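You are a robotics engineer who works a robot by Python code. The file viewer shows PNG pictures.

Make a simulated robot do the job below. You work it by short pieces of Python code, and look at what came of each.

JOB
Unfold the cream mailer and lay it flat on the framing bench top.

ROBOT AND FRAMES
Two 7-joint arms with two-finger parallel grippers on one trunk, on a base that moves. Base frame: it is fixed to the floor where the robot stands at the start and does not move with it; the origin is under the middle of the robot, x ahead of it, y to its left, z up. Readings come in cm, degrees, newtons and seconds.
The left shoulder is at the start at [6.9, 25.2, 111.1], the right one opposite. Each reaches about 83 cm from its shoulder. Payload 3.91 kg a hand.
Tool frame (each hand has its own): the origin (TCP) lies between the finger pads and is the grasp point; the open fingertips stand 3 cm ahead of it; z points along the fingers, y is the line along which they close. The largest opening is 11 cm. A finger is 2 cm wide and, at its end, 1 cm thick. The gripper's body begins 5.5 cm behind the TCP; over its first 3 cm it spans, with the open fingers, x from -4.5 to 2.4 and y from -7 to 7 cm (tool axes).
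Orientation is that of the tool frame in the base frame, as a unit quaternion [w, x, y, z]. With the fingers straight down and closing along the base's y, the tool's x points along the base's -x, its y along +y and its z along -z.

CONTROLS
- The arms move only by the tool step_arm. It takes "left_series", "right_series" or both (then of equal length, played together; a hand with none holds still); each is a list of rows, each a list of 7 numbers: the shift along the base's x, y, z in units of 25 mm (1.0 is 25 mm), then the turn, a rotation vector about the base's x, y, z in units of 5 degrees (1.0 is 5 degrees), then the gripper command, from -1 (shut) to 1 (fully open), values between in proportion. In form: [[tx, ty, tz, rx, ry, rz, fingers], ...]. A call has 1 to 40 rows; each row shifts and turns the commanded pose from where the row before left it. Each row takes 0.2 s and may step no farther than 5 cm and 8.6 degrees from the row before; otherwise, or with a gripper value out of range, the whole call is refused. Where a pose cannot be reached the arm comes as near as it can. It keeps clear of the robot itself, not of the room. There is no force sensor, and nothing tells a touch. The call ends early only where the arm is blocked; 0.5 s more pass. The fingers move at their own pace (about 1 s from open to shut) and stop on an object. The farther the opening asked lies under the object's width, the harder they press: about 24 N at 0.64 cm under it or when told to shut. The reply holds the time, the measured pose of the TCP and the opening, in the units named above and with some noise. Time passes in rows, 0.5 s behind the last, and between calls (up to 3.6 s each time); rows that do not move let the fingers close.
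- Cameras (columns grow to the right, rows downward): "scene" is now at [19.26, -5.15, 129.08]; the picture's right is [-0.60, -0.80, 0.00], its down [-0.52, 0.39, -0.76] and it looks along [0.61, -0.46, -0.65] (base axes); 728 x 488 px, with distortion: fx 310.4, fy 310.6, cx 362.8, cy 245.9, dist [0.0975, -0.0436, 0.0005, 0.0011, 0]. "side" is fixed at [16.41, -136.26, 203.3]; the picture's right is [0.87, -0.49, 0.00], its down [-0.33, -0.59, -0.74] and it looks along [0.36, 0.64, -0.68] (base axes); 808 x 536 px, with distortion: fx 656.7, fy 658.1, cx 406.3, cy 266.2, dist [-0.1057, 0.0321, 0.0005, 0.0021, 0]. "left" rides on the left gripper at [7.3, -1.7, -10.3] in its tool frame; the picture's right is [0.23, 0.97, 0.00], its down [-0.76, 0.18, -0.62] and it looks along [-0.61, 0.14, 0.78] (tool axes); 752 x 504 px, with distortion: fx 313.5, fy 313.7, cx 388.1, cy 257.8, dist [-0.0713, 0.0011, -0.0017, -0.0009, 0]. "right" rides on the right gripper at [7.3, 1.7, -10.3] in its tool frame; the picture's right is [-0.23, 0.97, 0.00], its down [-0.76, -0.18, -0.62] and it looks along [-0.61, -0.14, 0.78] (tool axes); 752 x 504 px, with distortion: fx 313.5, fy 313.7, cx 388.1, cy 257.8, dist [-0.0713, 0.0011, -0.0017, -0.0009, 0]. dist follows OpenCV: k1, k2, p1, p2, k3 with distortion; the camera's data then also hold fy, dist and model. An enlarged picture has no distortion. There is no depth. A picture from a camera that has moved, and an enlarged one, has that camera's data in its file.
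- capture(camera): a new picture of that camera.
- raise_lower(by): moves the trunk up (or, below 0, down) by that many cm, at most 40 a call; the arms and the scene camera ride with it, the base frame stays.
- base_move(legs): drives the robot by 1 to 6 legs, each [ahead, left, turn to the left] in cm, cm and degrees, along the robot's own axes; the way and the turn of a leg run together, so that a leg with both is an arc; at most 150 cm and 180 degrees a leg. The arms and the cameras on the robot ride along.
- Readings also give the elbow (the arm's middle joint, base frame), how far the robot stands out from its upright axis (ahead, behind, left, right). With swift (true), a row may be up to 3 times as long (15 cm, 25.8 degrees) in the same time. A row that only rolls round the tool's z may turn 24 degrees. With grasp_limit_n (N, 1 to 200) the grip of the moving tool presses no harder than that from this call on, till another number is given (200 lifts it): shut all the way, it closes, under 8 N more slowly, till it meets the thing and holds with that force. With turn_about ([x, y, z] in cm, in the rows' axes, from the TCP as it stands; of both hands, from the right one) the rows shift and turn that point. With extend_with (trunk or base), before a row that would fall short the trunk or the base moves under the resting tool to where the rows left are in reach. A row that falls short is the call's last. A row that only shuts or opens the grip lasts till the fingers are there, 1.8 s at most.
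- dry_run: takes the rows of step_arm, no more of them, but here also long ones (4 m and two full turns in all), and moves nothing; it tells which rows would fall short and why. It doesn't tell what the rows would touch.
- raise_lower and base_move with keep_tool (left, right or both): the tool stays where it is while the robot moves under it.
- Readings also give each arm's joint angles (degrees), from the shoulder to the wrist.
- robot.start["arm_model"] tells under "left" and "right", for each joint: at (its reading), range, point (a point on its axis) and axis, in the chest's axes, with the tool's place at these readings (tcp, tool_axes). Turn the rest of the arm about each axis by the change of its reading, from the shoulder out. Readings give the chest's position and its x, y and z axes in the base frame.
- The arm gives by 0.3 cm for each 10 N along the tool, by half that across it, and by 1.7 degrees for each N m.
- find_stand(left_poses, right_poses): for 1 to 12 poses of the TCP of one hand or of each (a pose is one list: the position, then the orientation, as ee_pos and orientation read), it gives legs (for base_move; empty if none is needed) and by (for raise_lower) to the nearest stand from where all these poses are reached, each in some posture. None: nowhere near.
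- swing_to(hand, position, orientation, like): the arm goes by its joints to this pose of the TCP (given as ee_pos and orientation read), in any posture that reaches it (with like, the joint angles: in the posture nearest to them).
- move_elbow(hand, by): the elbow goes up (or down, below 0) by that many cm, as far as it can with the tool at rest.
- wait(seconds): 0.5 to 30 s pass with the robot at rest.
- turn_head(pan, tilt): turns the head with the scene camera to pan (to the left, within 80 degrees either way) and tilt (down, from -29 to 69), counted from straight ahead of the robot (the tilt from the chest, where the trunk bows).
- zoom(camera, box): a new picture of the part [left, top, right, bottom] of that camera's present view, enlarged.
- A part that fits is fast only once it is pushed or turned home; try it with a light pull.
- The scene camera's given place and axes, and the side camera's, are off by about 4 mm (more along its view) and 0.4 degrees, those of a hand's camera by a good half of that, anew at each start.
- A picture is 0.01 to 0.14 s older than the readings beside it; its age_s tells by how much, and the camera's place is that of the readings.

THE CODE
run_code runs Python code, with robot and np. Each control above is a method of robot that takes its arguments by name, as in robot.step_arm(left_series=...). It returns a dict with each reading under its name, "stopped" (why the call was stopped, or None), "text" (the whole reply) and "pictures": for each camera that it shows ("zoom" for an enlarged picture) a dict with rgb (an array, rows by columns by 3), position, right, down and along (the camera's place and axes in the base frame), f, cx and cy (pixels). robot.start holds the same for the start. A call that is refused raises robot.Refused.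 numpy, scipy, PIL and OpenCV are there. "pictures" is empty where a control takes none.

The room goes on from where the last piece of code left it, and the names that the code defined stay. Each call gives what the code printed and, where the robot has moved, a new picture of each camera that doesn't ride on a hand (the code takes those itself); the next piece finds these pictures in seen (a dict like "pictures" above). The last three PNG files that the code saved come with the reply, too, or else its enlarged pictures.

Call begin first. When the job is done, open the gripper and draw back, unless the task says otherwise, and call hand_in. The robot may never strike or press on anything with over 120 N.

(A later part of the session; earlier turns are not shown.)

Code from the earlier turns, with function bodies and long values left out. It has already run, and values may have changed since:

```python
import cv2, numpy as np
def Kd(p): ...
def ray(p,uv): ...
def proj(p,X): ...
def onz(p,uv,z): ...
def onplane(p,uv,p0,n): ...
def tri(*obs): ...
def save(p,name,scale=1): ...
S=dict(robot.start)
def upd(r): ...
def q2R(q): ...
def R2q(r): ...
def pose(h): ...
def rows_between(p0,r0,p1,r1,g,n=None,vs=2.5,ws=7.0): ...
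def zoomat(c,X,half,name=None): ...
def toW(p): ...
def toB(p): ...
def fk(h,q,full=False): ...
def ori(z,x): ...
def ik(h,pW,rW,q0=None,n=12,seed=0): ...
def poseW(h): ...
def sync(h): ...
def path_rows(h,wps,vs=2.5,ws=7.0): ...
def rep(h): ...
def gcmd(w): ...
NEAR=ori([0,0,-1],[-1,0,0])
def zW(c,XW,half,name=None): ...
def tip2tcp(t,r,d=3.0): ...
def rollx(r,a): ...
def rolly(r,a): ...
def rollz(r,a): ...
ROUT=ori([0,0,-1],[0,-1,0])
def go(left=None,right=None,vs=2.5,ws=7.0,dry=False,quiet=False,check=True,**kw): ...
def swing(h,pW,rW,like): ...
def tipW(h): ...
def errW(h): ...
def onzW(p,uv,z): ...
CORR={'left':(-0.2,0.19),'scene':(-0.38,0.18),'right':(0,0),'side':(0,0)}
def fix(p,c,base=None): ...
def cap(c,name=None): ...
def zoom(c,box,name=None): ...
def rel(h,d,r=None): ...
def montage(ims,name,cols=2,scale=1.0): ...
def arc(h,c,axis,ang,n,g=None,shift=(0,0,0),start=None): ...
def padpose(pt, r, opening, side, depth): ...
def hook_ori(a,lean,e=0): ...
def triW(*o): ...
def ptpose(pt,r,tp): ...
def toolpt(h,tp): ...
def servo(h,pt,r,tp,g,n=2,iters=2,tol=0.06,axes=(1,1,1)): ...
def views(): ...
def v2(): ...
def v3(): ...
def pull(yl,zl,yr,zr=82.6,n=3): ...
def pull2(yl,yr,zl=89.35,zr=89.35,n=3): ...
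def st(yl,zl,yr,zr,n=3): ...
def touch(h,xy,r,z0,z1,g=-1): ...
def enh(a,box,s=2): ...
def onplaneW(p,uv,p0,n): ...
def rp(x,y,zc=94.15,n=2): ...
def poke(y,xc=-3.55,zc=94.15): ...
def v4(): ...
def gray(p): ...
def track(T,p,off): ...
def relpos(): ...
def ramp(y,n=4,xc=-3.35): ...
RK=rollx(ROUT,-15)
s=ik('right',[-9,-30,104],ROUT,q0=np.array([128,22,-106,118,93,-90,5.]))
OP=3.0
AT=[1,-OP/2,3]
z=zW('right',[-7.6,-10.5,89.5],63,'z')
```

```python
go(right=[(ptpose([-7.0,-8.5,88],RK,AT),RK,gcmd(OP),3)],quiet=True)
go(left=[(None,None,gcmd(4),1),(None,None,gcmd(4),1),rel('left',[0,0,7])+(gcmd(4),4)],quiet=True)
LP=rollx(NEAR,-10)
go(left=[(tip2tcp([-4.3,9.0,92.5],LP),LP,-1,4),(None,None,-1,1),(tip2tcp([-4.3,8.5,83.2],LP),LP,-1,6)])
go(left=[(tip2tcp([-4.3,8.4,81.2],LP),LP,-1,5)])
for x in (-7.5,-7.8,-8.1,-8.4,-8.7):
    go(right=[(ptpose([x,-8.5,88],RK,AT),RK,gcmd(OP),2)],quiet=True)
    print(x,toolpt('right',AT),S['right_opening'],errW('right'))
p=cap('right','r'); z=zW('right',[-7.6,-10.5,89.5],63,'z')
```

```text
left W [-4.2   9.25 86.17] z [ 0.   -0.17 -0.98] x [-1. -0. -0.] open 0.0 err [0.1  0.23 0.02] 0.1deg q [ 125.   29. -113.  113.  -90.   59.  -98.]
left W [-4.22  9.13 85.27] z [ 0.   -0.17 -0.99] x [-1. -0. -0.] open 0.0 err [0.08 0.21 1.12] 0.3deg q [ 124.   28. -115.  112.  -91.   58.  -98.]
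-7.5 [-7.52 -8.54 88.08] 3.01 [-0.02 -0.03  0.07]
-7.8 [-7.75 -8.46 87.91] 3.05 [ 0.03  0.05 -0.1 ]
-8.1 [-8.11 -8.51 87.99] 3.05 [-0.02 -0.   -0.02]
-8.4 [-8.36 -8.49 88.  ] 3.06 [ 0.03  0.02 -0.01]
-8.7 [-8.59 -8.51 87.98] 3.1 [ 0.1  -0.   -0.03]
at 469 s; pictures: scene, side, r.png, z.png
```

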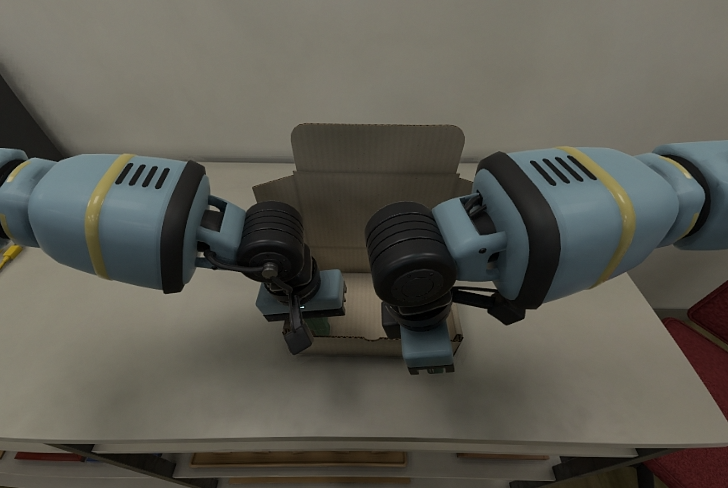

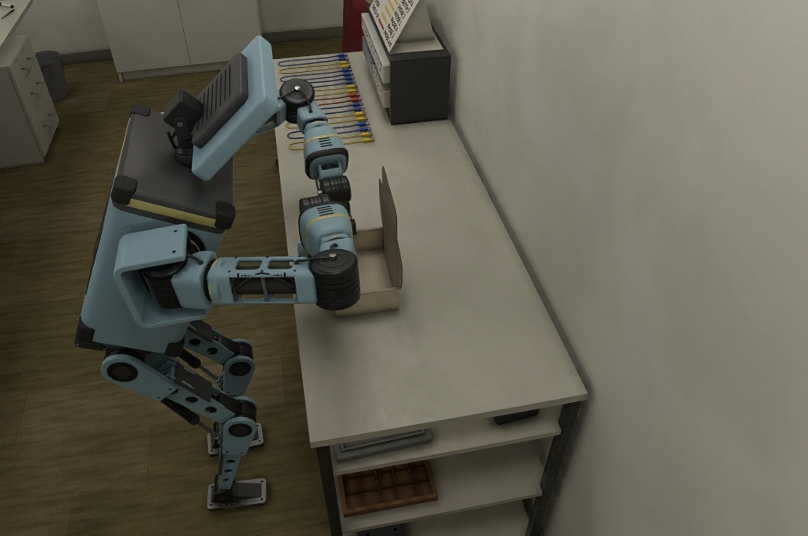

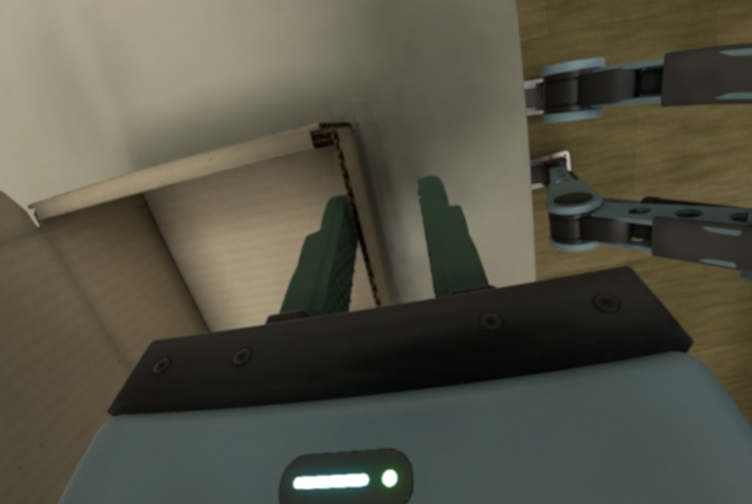

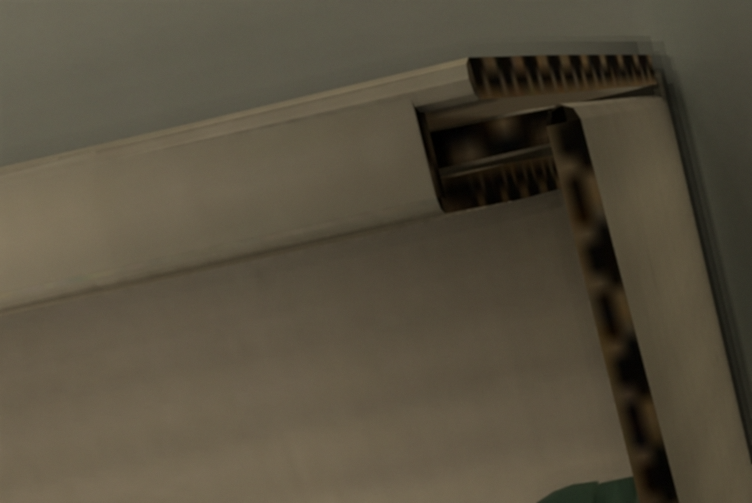

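```python
pts=dict(spine_in=(443,212),spine_out=(413,104),fw_in_end=(548,122),fw_in_mid=(560,190),fw_in_near=(636,478),fw_out=(578,118),inner_far=(0,312),outer_far=(0,168))
for k,uv in pts.items(): print(k,onzW(z,uv,89.45))
print('A',toolpt('right',[1,-S['right_opening']/2,3]))
print(proj(z,toB(toolpt('right',[1,-S['right_opening']/2,3]))),proj(z,toB(toolpt('right',[1,-S['right_opening']/2-1,3]))))
z2=zW('right',[-8,-9.5,89],63,'z')
for tp in ([1,-S['right_opening']/2,3],[1,-S['right_opening']/2-1,3]): print(proj(z2,toB(toolpt('right',tp))))
```

```text
spine_in [ -8.07 -10.73  89.45]
spine_out [ -8.09 -11.44  89.45]
fw_in_end [ -8.96 -11.13  89.45]
fw_in_mid [ -8.92 -10.69  89.45]
fw_in_near [-8.89 -8.66 89.45]
fw_out [ -9.17 -11.11  89.45]
inner_far [ -4.66 -10.79  89.45]
outer_far [ -5.07 -11.7   89.45]
A [-8.54 -8.51 87.98]
[[633.81 465.18]] [[517.82 490.11]]
[[516.62 347.24]]
[[398.67 372.6 ]]
at 469 s; pictures: z.png
```

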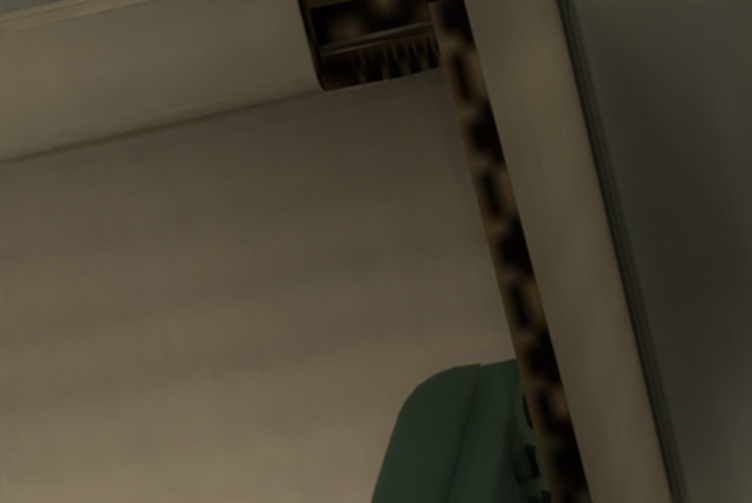

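```python
RK=rollz(rollx(ROUT,-15),-1.0)
go(left=[rel('left',[0,0,-0.6])+(-1,3)],quiet=True)
go(right=[(ptpose([-8.7,-9.6,89.0],RK,AT),RK,gcmd(OP),3),(ptpose([-8.75,-10.0,89.75],RK,AT),RK,gcmd(OP),3),(ptpose([-8.78,-11.05,89.75],RK,AT),RK,gcmd(OP),3)])
print(toolpt('right',AT),S['right_opening']); rep('left')
def look(name='z'):
    z=zoom('right',[270,135,396,219],name)
    return z
z=look()
op=S['right_opening']
print(proj(z,toB(toolpt('right',[1,-op/2,3]))),proj(z,toB(toolpt('right',[1,-op/2-1,3]))))
```

```text
right W [-10.31  -9.13  92.5 ] z [-0.   -0.26 -0.97] x [-0.02 -0.97  0.26] open 3.0 err [-0.06  0.15  0.11] 0.3deg q [ 123.   25. -100.  121.   92.  -96.    8.]
[ -8.83 -10.91  89.87] 3.0
left W [-4.39  9.08 85.28] z [ 0.   -0.17 -0.98] x [-1.    0.   -0.01] open 0.0 err [-0.09  0.16  1.73] 0.4deg q [ 124.   28. -114.  112.  -91.   58.  -98.]
[[480.9 348.8]] [[362.15 374.69]]
at 472 s; pictures: scene, side, z.png
```

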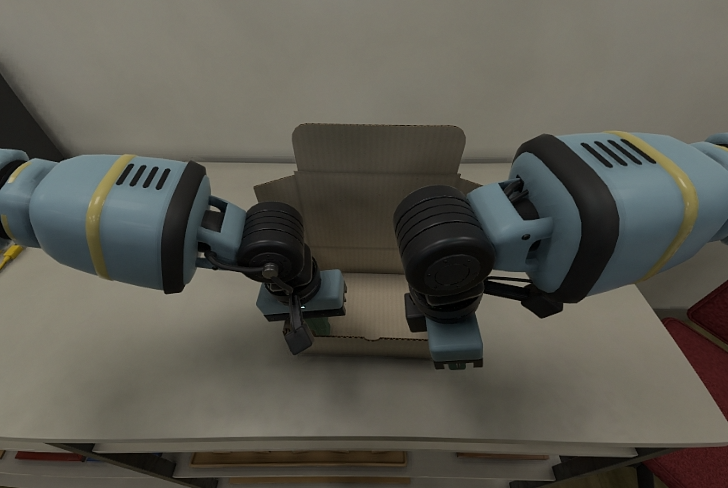

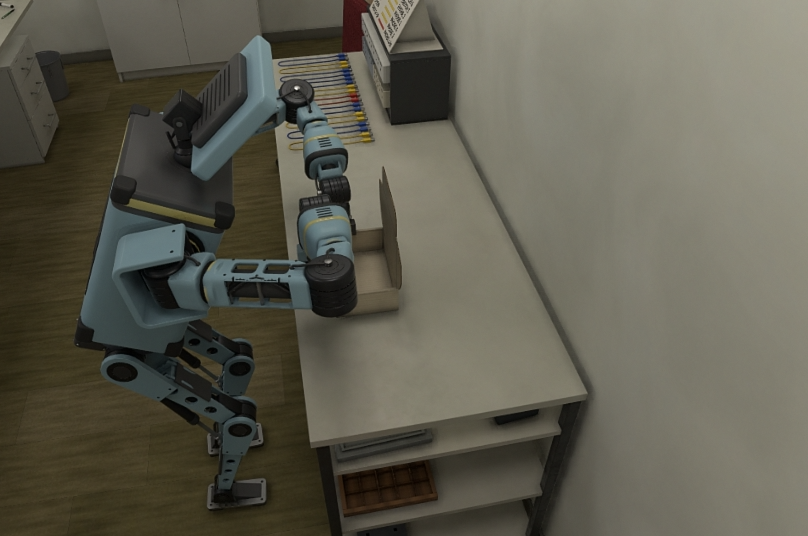

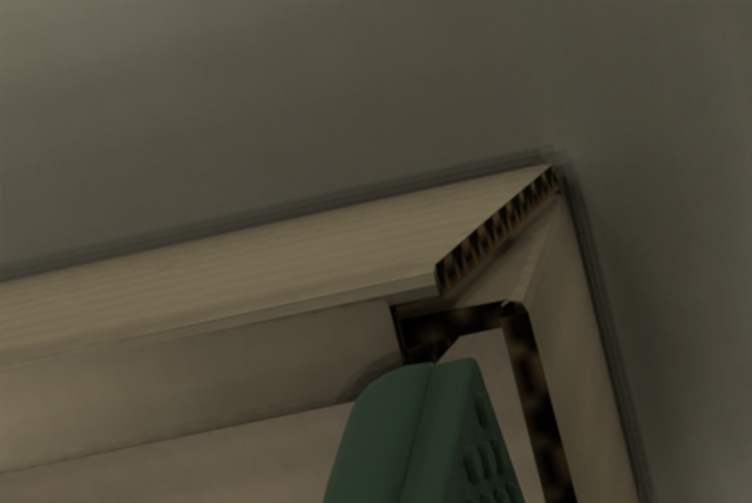

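```python
ims=[]
go(right=[rel('right',[-0.1,-0.03,0])+(gcmd(OP),1)],quiet=True)
for k in range(4):
    go(right=[rel('right',[0,0,-0.55])+(gcmd(OP),2)],quiet=True)
    op=S['right_opening']; print(k,toolpt('right',[1,-op/2,3]),op,errW('right'),'L',errW('left'))
    ims.append(look(None))
    if errW('right')[2]>1.3: break
montage(ims,'a',2)
```

```text
0 [ -8.81 -11.05  89.63] 3.01 [0.04 0.05 0.4 ] L [-0.09  0.16  1.73]
1 [ -8.85 -10.83  89.5 ] 2.99 [-0.02  0.28  0.8 ] L [-0.1   0.16  1.73]
2 [ -8.76 -10.86  89.4 ] 2.97 [0.06 0.27 1.22] L [-0.1   0.16  1.73]
3 [ -8.96 -10.82  89.28] 2.92 [-0.12  0.32  1.65] L [-0.11  0.15  1.73]
at 475 s; pictures: scene, side, a.png
```

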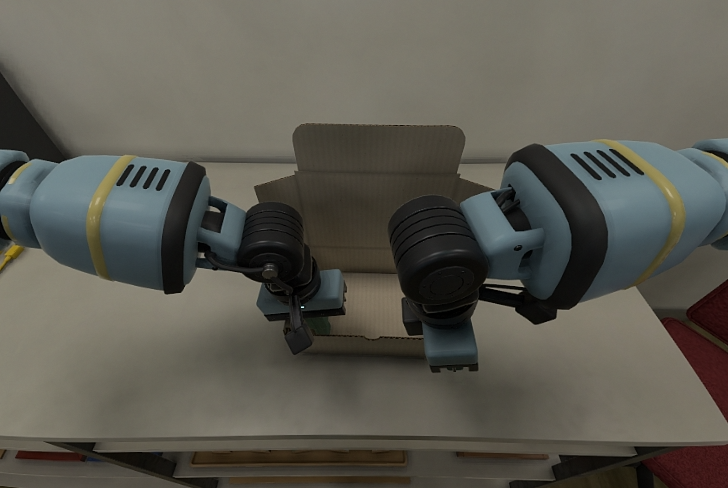

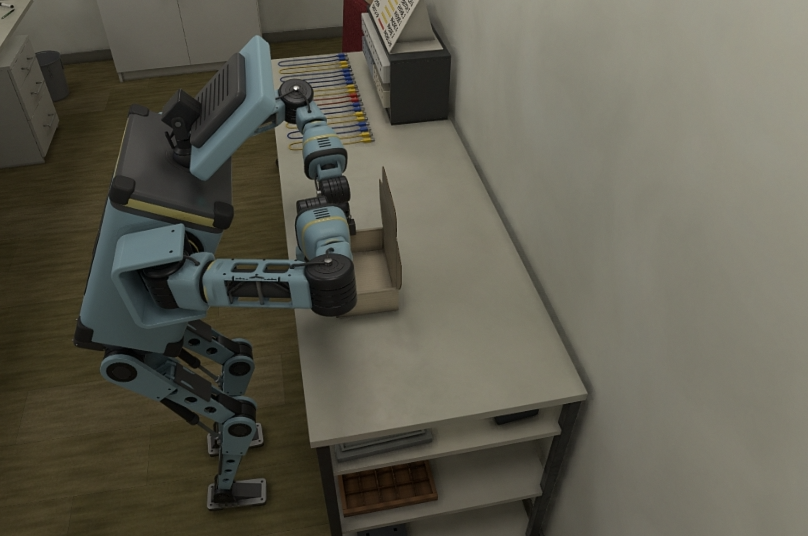

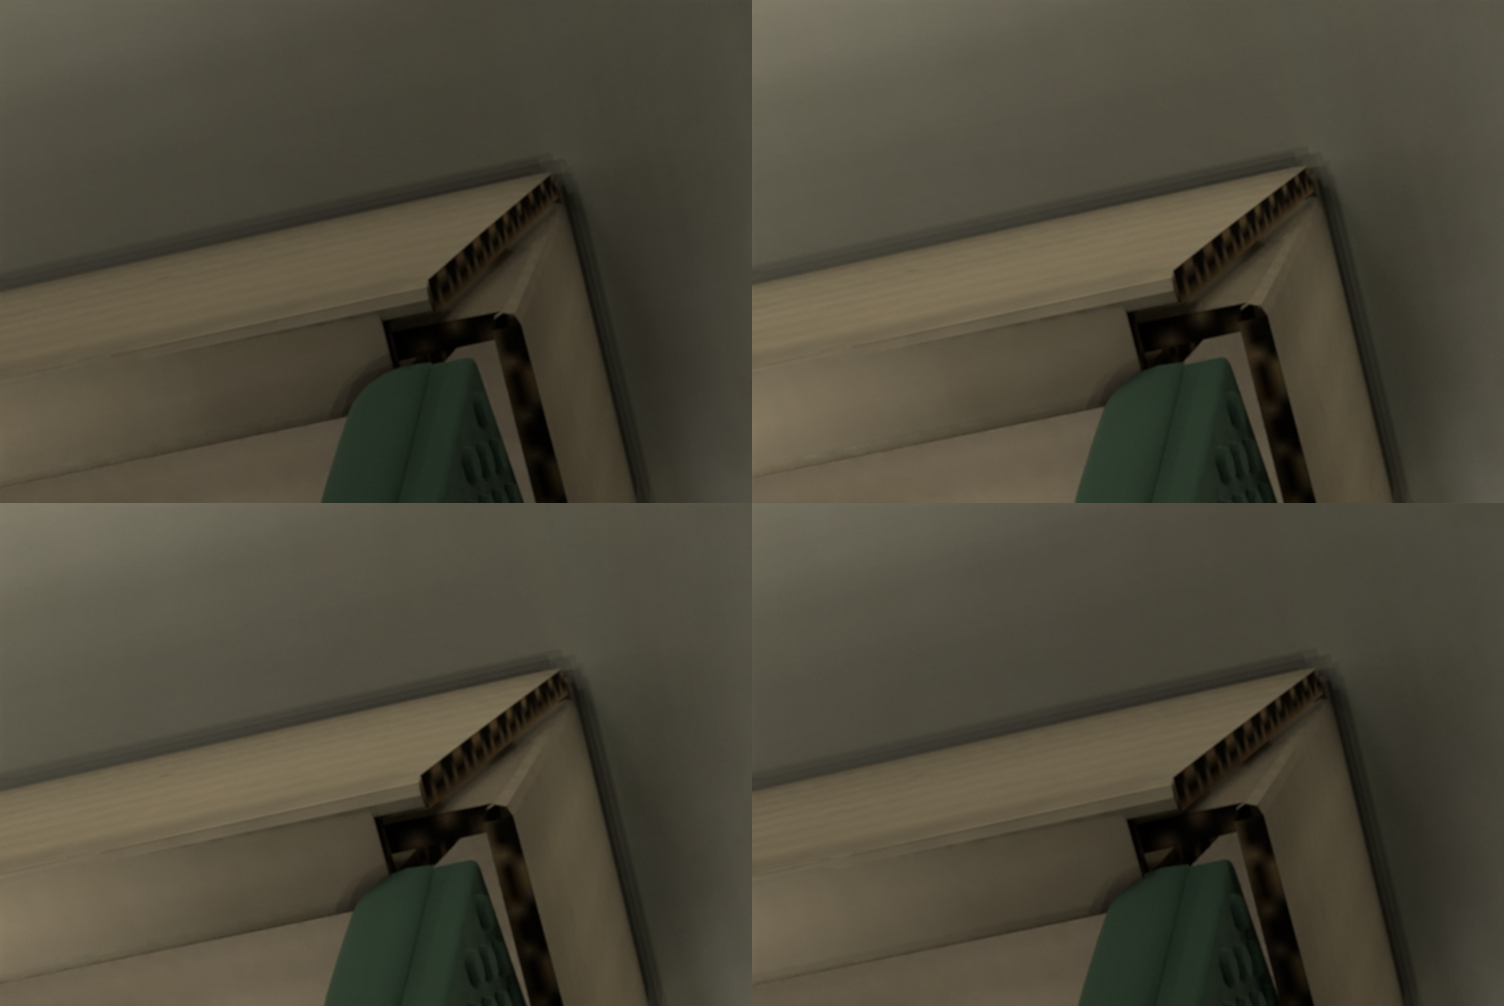

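```python
ims=[]
def st(k=''):
    op=S['right_opening']; print(k,toolpt('right',[1,-op/2,3]),op,'err',errW('right'),'L',errW('left'))
go(right=[rel('right',[0,0.05,1.35])+(gcmd(OP),3)],quiet=True); st('up')
go(right=[rel('right',[-0.5,0,0])+(gcmd(OP),2)],quiet=True); st('x'); ims.append(look(None))
for k in range(3):
    go(right=[rel('right',[0,-0.03,-0.55])+(gcmd(OP),2)],quiet=True); st(k)
    ims.append(look(None))
    if errW('right')[2]>1.3: break
montage(ims,'a',2)
```

```text
up [ -8.91 -10.91  89.29] 3.02 err [-0.08  0.15  0.35] L [-0.1   0.16  1.73]
x [ -8.67 -10.99  89.38] 3.19 err [0.56 0.06 0.43] L [-0.09  0.15  1.72]
0 [ -8.91 -10.93  89.27] 3.13 err [0.32 0.15 0.86] L [-0.09  0.14  1.73]
1 [ -8.98 -10.81  89.23] 3.13 err [0.23 0.31 1.34] L [-0.11  0.14  1.73]
at 478 s; pictures: scene, side, a.png
```

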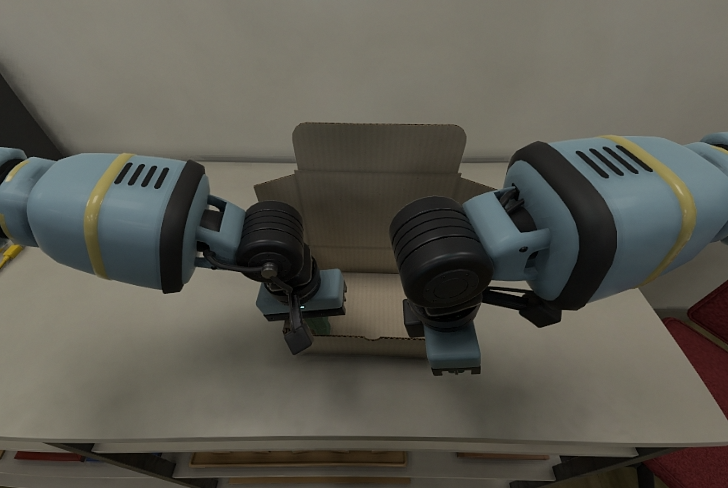

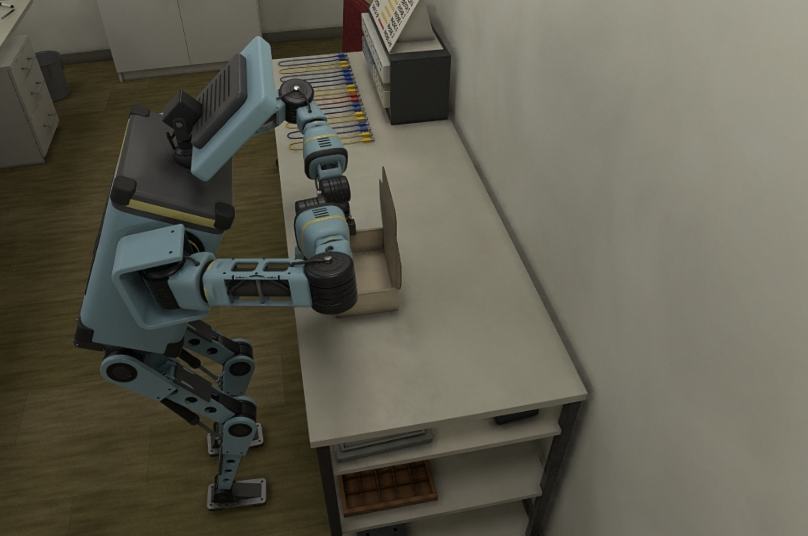

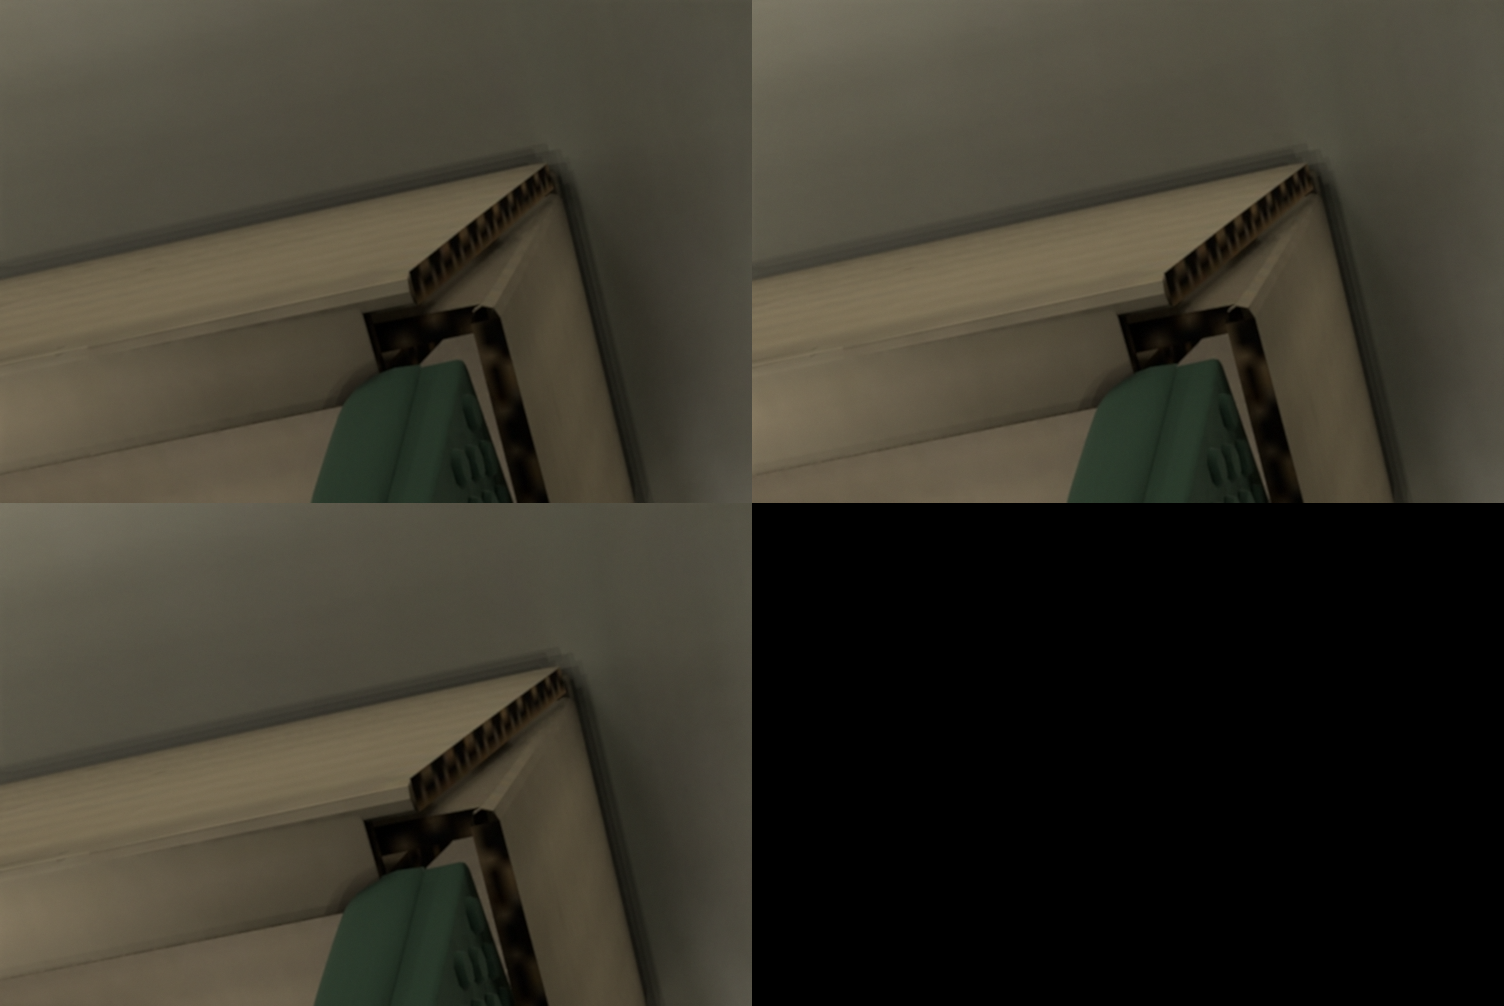

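```python
go(right=[rel('right',[0.3,0.1,1.6])+(gcmd(OP),3),rel('right',[0.3,0.8,4])+(gcmd(OP),4)],quiet=True)
RN=rollz(NEAR,-1.0)
def rk(a): return rollz(rollx(NEAR,a),-1.0)
TP=[0,0,1.9]
go(right=[(ptpose([-1.5,-11.3,96],rk(-5),TP),rk(-5),gcmd(3.0),None)])
go(right=[(ptpose([-1.5,-11.3,92],rk(-15),TP),rk(-15),gcmd(3.0),4)])
cap('right','r'); z=zW('right',[-5,-11,86],90,'z')
```

```text
right W [ -1.44 -10.91  97.95] z [ 0.   -0.08 -1.  ] x [-1.    0.02 -0.  ] open 3.0 err [0.06 0.22 0.06] 0.3deg q [127.  32. -95. 108.  96. -92.  77.]
right W [ -1.58 -10.58  93.84] z [-0.   -0.26 -0.97] x [-1.    0.02 -0.  ] open 3.0 err [-0.09  0.23  0.  ] 0.2deg q [ 126.   25. -103.  105.   93.  -94.   80.]
at 485 s; pictures: scene, side, r.png, z.png
```

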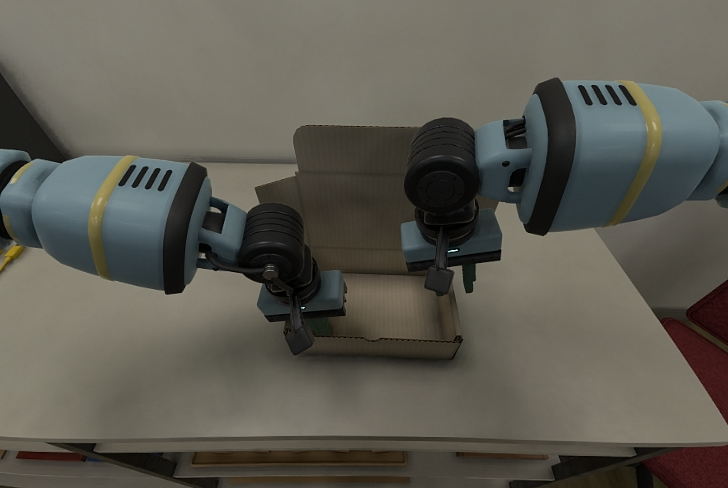

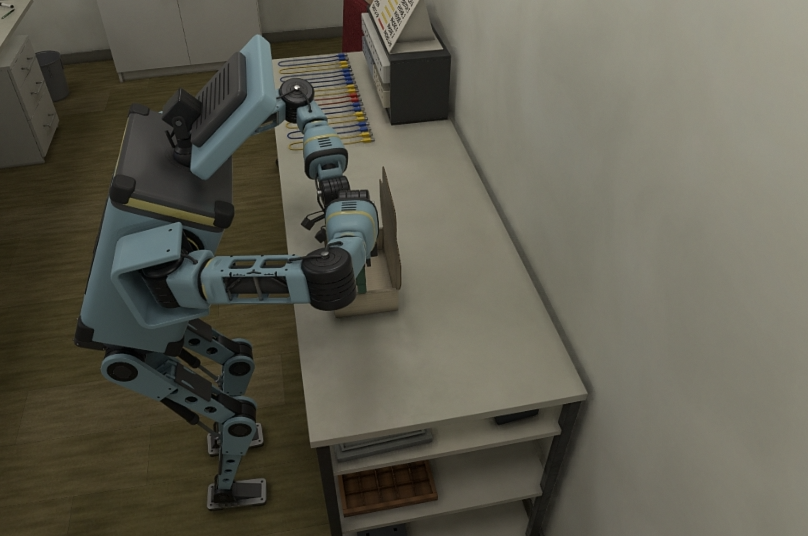

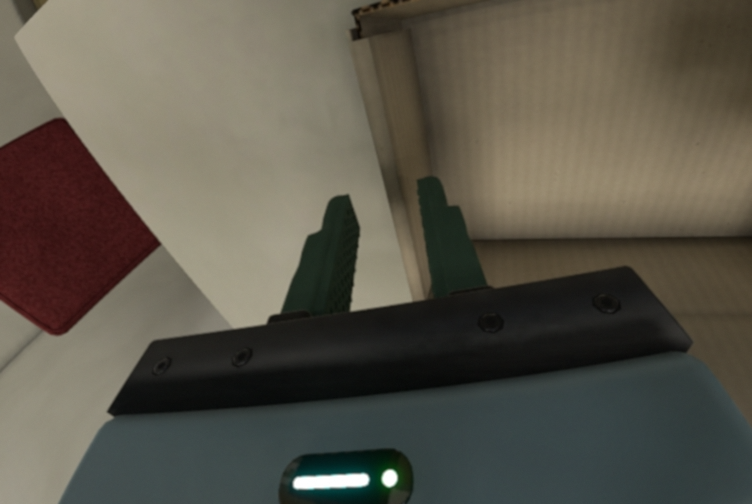

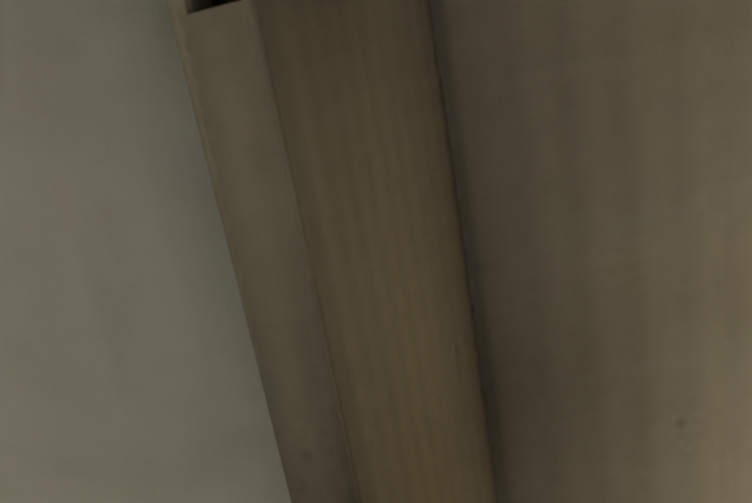

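```python
for uv in ((290,500),(361,500),(172,2),(255,2)): print(onzW(z,uv,89.45))
```

```text
[ -3.28 -11.7   89.45]
[ -3.15 -10.79  89.45]
[ -8.45 -11.47  89.45]
[ -8.26 -10.63  89.45]
at 485 s; pictures: none, as the robot has not moved
```

```python
YW=-2.0
def rk(a): return rollz(rollx(NEAR,a),YW)
C=np.array([-1.5,-11.35,89.35])
def wp(a,g,n,dy=0,dz=0): return (ptpose(C+[0,dy,dz],rk(a),TP),rk(a),g,n)
def foot(name=None): return zW('right',[-4.7,-10.6,82.3],50,name)
def crop(z): return z['rgb'][:,226:526]
go(right=[wp(-20,gcmd(2.2),4)])
ims=[crop(foot())]
go(right=[wp(-6,-1,5,0,0.1)]); ims.append(crop(foot()))
go(right=[wp(12,-1,5,-0.3,0.25)]); print(errW('left'))
go(right=[wp(12,gcmd(2.2),1,-0.2,0.25),wp(-20,gcmd(2.2),5)]); ims.append(crop(foot()))
montage(ims,'a',3)
```

```text
right W [ -1.59 -10.5   91.18] z [-0.01 -0.34 -0.94] x [-1.    0.04 -0.  ] open 2.22 err [-0.11  0.21  0.04] 0.4deg q [ 124.   22. -106.  103.   90.  -95.   82.]
right W [ -1.62 -10.88  91.31] z [-0.   -0.1  -0.99] x [-1.    0.03 -0.  ] open 0.9 err [-0.13  0.27 -0.03] 0.2deg q [ 121.   31. -101.  108.   90.  -86.   79.]
right W [ -1.57 -11.99  91.54] z [ 0.01  0.2  -0.98] x [-1.    0.03  0.  ] open 0.92 err [-0.06  0.05  0.08] 0.4deg q [116.  42. -96. 112.  91. -74.  72.]
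[0.04 0.06 1.75]
right W [ -1.51 -10.37  91.32] z [-0.01 -0.34 -0.94] x [-1.    0.03  0.  ] open 2.22 err [-0.03  0.33  0.18] 0.2deg q [ 123.   21. -105.  102.   90.  -96.   82.]
at 490 s; pictures: scene, side, a.png
```

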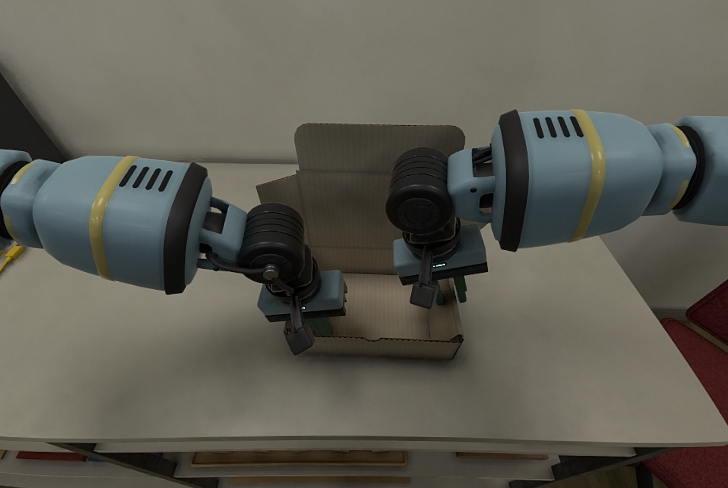

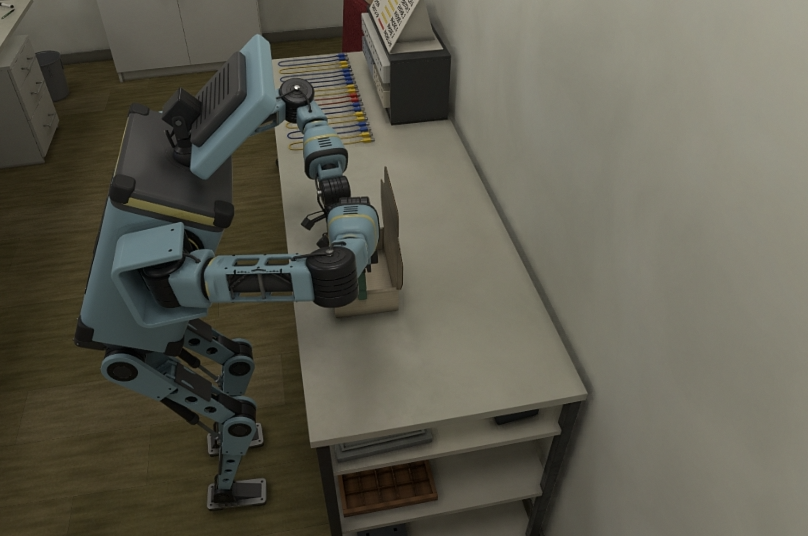

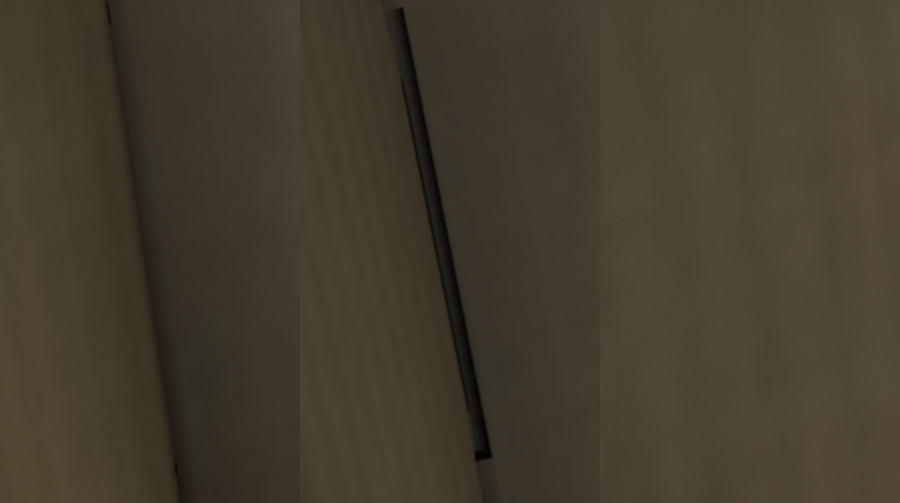

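```python
cap('right','r'); z=zW('right',[-5,-10,85],120,'z'); s=zW('scene',[-5,-10,86],55,'s')
```

```text
at 490 s; pictures: r.png, z.png, s.png
```

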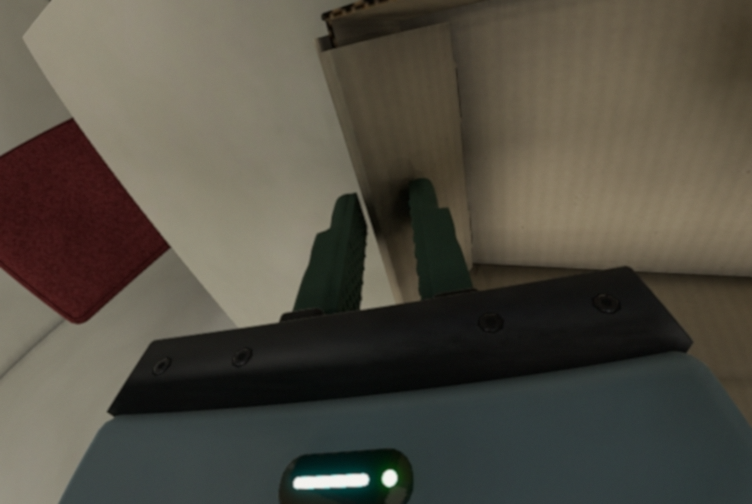

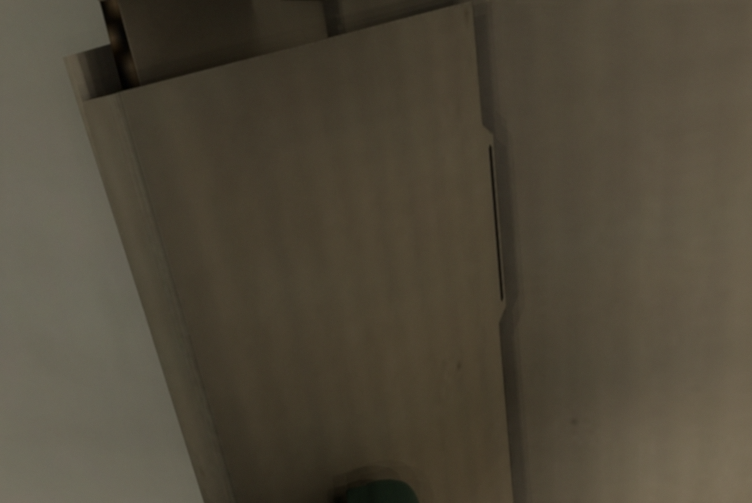

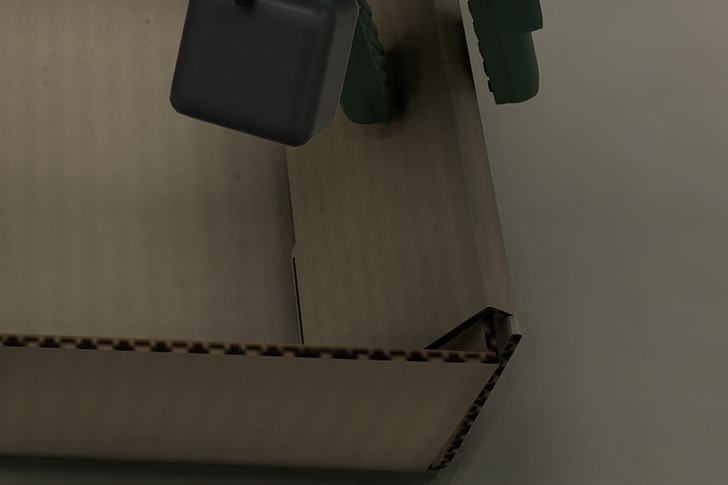

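```python
go(right=[(None,None,gcmd(3.5),2),rel('right',[0,0.6,5])+(gcmd(3.5),4)])
go(left=[rel('left',[0,0.3,3])+(-1,4),rel('left',[0,1,9])+(-1,5)],quiet=True)
go(left=[([-1.5,15,99],NEAR,gcmd(3),4)])
RH=rollx(ROUT,5)
go(right=[([-3,-7,98],rollx(ROUT,0),-1,None),(tip2tcp([-3,-3.6,91],RH),RH,-1,4),(tip2tcp([-3,-3.4,83.3],RH),RH,-1,6)])
go(right=[(tip2tcp([-3,-3.3,80.7],RH),RH,-1,5)])
go(left=[(ptpose([-1.5,13.0,92],rk(15),TP),rk(15),gcmd(3.0),5)])
cap('left','l'); z=zW('left',[-5,12.7,86],90,'z')
```

```text
right W [-1.62 -9.96 96.2 ] z [-0.01 -0.34 -0.94] x [-1.    0.03 -0.  ] open 3.53 err [-0.14  0.14  0.06] 0.3deg q [ 127.   21. -101.  102.   95. -100.   82.]
left W [-1.68 14.96 99.09] z [ 0. -0. -1.] x [-1. -0. -0.] open 3.0 err [-0.18 -0.04  0.09] 0.2deg q [ 139.   34. -107.  110.  -75.   80. -108.]
right W [-2.9  -3.58 86.25] z [-0.    0.09 -1.  ] x [ 0.01 -1.   -0.09] open 0.0 err [ 0.1   0.08 -0.04] 0.4deg q [112.  25. -96. 107.  84. -78.  -8.]
right W [-3.2  -3.61 85.45] z [ 0.    0.08 -1.  ] x [ 0.   -1.   -0.08] open 0.0 err [-0.2  -0.05  1.76] 0.5deg q [113.  25. -96. 107.  83. -79.  -7.]
left W [-1.63 12.55 93.76] z [ 0.01  0.26 -0.97] x [-1.    0.03 -0.  ] open 3.0 err [-0.12  0.04 -0.08] 0.2deg q [ 139.   20. -113.  105.  -78.   85. -103.]
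at 505 s; pictures: scene, side, l.png, z.png
```

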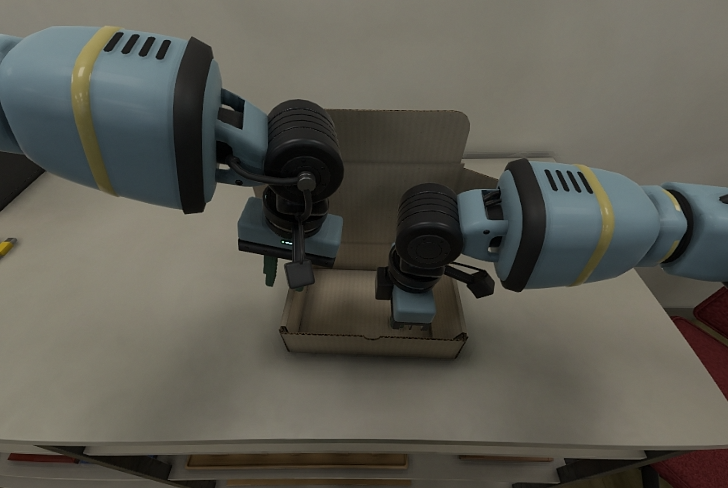

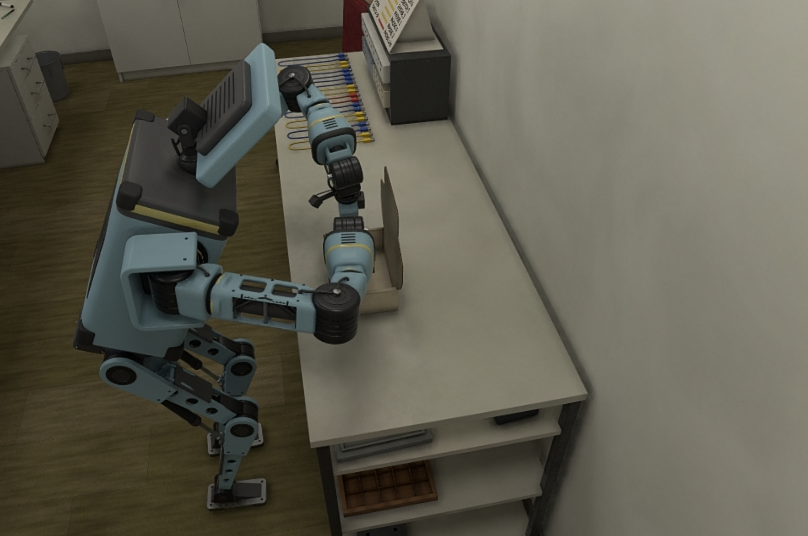

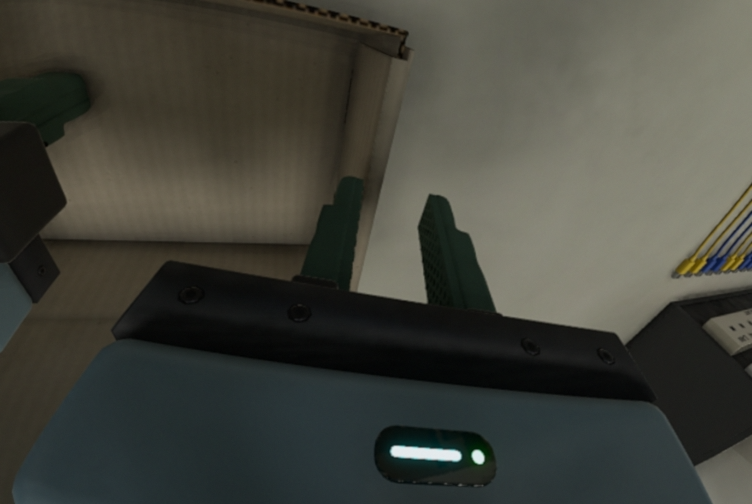

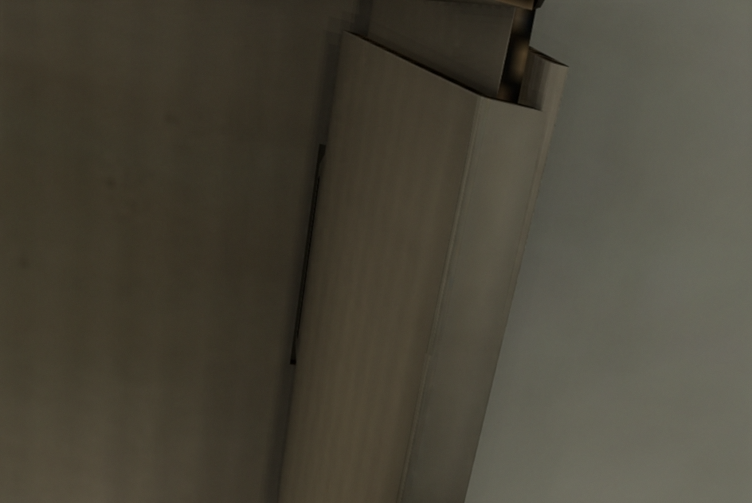

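```python
q=[onzW(z,uv,89.45) for uv in ((398,500),(467,500),(474,95),(560,112))]
print(q)
m1=(q[0]+q[1])/2; m2=(q[2]+q[3])/2; yc=m1[1]+(m1[1]-m2[1])/(m1[0]-m2[0])*(-1.5-m1[0]); print(yc)
C=np.array([-1.5,yc,89.35])
def footL(name=None): return zW('left',[-4.4,12.0,82.3],70,name)
go(left=[wp(20,gcmd(2.2),5)])
ims=[crop(footL())]
go(left=[wp(6,-1,5,0,0.1)]); ims.append(crop(footL()))
go(left=[wp(-12,-1,5,0.3,0.25)]); print(errW('right'))
go(left=[wp(-12,gcmd(2.2),1,0.2,0.25)]); 
go(left=[wp(10,gcmd(3.0),4,0,1.5)]); ims.append(crop(footL()))
montage(ims,'a',3); cap('left','l')
```

```text
[array([-3.14, 12.51, 89.45]), array([-3.23, 13.39, 89.45]), array([-7.44, 12.59, 89.45]), array([-7.45, 13.53, 89.45])]
12.907010390345768
left W [-1.6  12.18 92.4 ] z [ 0.02  0.34 -0.94] x [-1.    0.03 -0.01] open 1.96 err [-0.08 -0.07  1.26] 0.5deg q [ 137.   16. -115.  102.  -80.   87. -102.]
left W [-1.56 12.21 92.64] z [ 0.01  0.1  -1.  ] x [-1.    0.04 -0.01] open 0.0 err [-0.05 -0.5   1.3 ] 0.6deg q [ 135.   25. -112.  107.  -81.   78. -105.]
left W [-1.51 13.23 92.56] z [-0.   -0.23 -0.97] x [-1.    0.04 -0.01] open 0.0 err [-0.02 -0.37  1.1 ] 1.0deg q [ 130.   38. -106.  112.  -80.   66. -113.]
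[-0.2  -0.02  1.76]
left W [-1.61 13.62 91.57] z [-0.   -0.21 -0.98] x [-1.    0.04 -0.01] open 2.21 err [-0.12  0.12  0.11] 0.4deg q [ 130.   38. -107.  112.  -81.   66. -112.]
left W [-1.55 12.6  92.76] z [ 0.01  0.17 -0.98] x [-1.    0.04 -0.  ] open 3.0 err [-0.03  0.02  0.04] 0.3deg q [ 135.   23. -112.  106.  -81.   81. -104.]
at 512 s; pictures: scene, side, a.png, l.png
```

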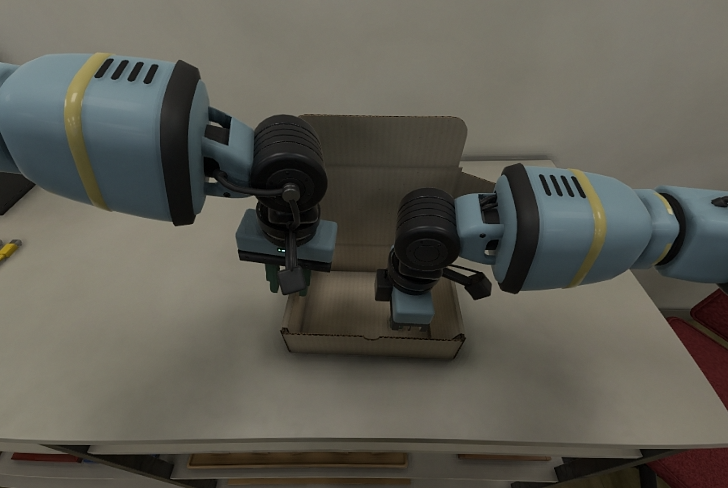

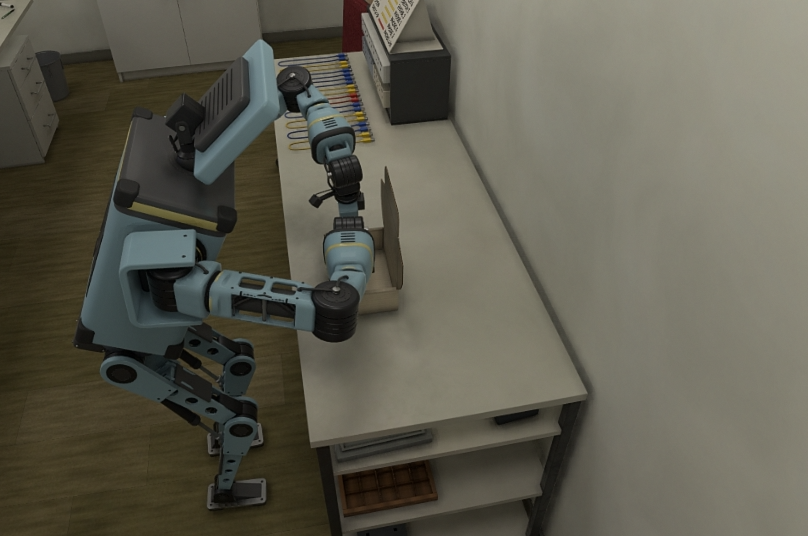

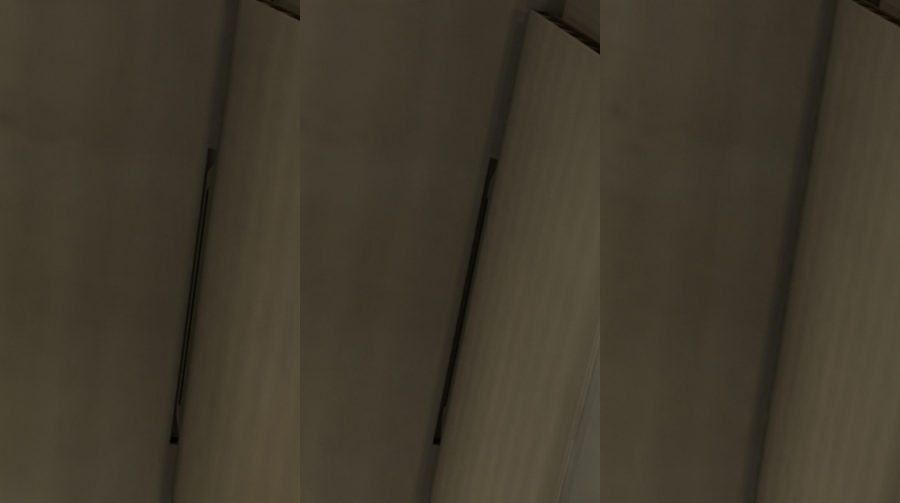

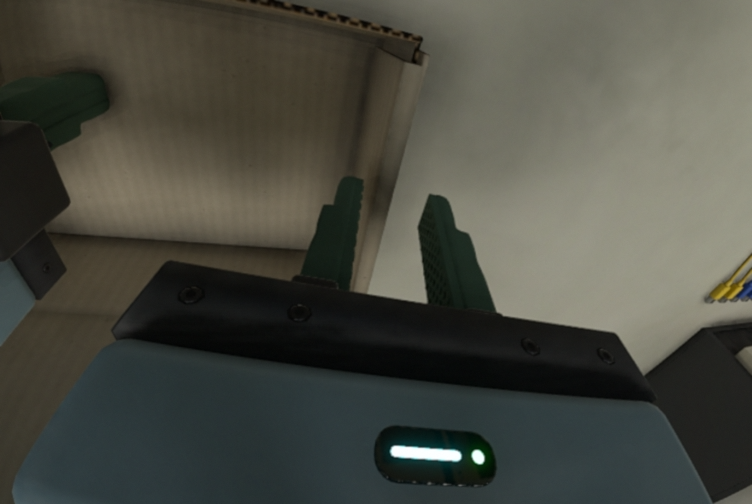

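```python
z=zW('left',[-5,12.7,88],90,'z'); s=zW('scene',[-7,12.5,88],40,'s')
print(CORR)
op=S['left_opening']
for tp in ([1,-op/2,3],[1,op/2,3]): print(toolpt('left',tp), proj(z,toB(toolpt('left',tp))))
```

```text
{'left': (-0.2, 0.19), 'scene': (-0.38, 0.18), 'right': (np.float64(0.12774728480692002), np.float64(0.12123983149618558)), 'side': (0, 0)}
[-2.57 11.68 89.54] [[272.61 510.56]]
[-2.46 14.63 90.06] [[522.74 564.8 ]]
at 512 s; pictures: z.png, s.png
```

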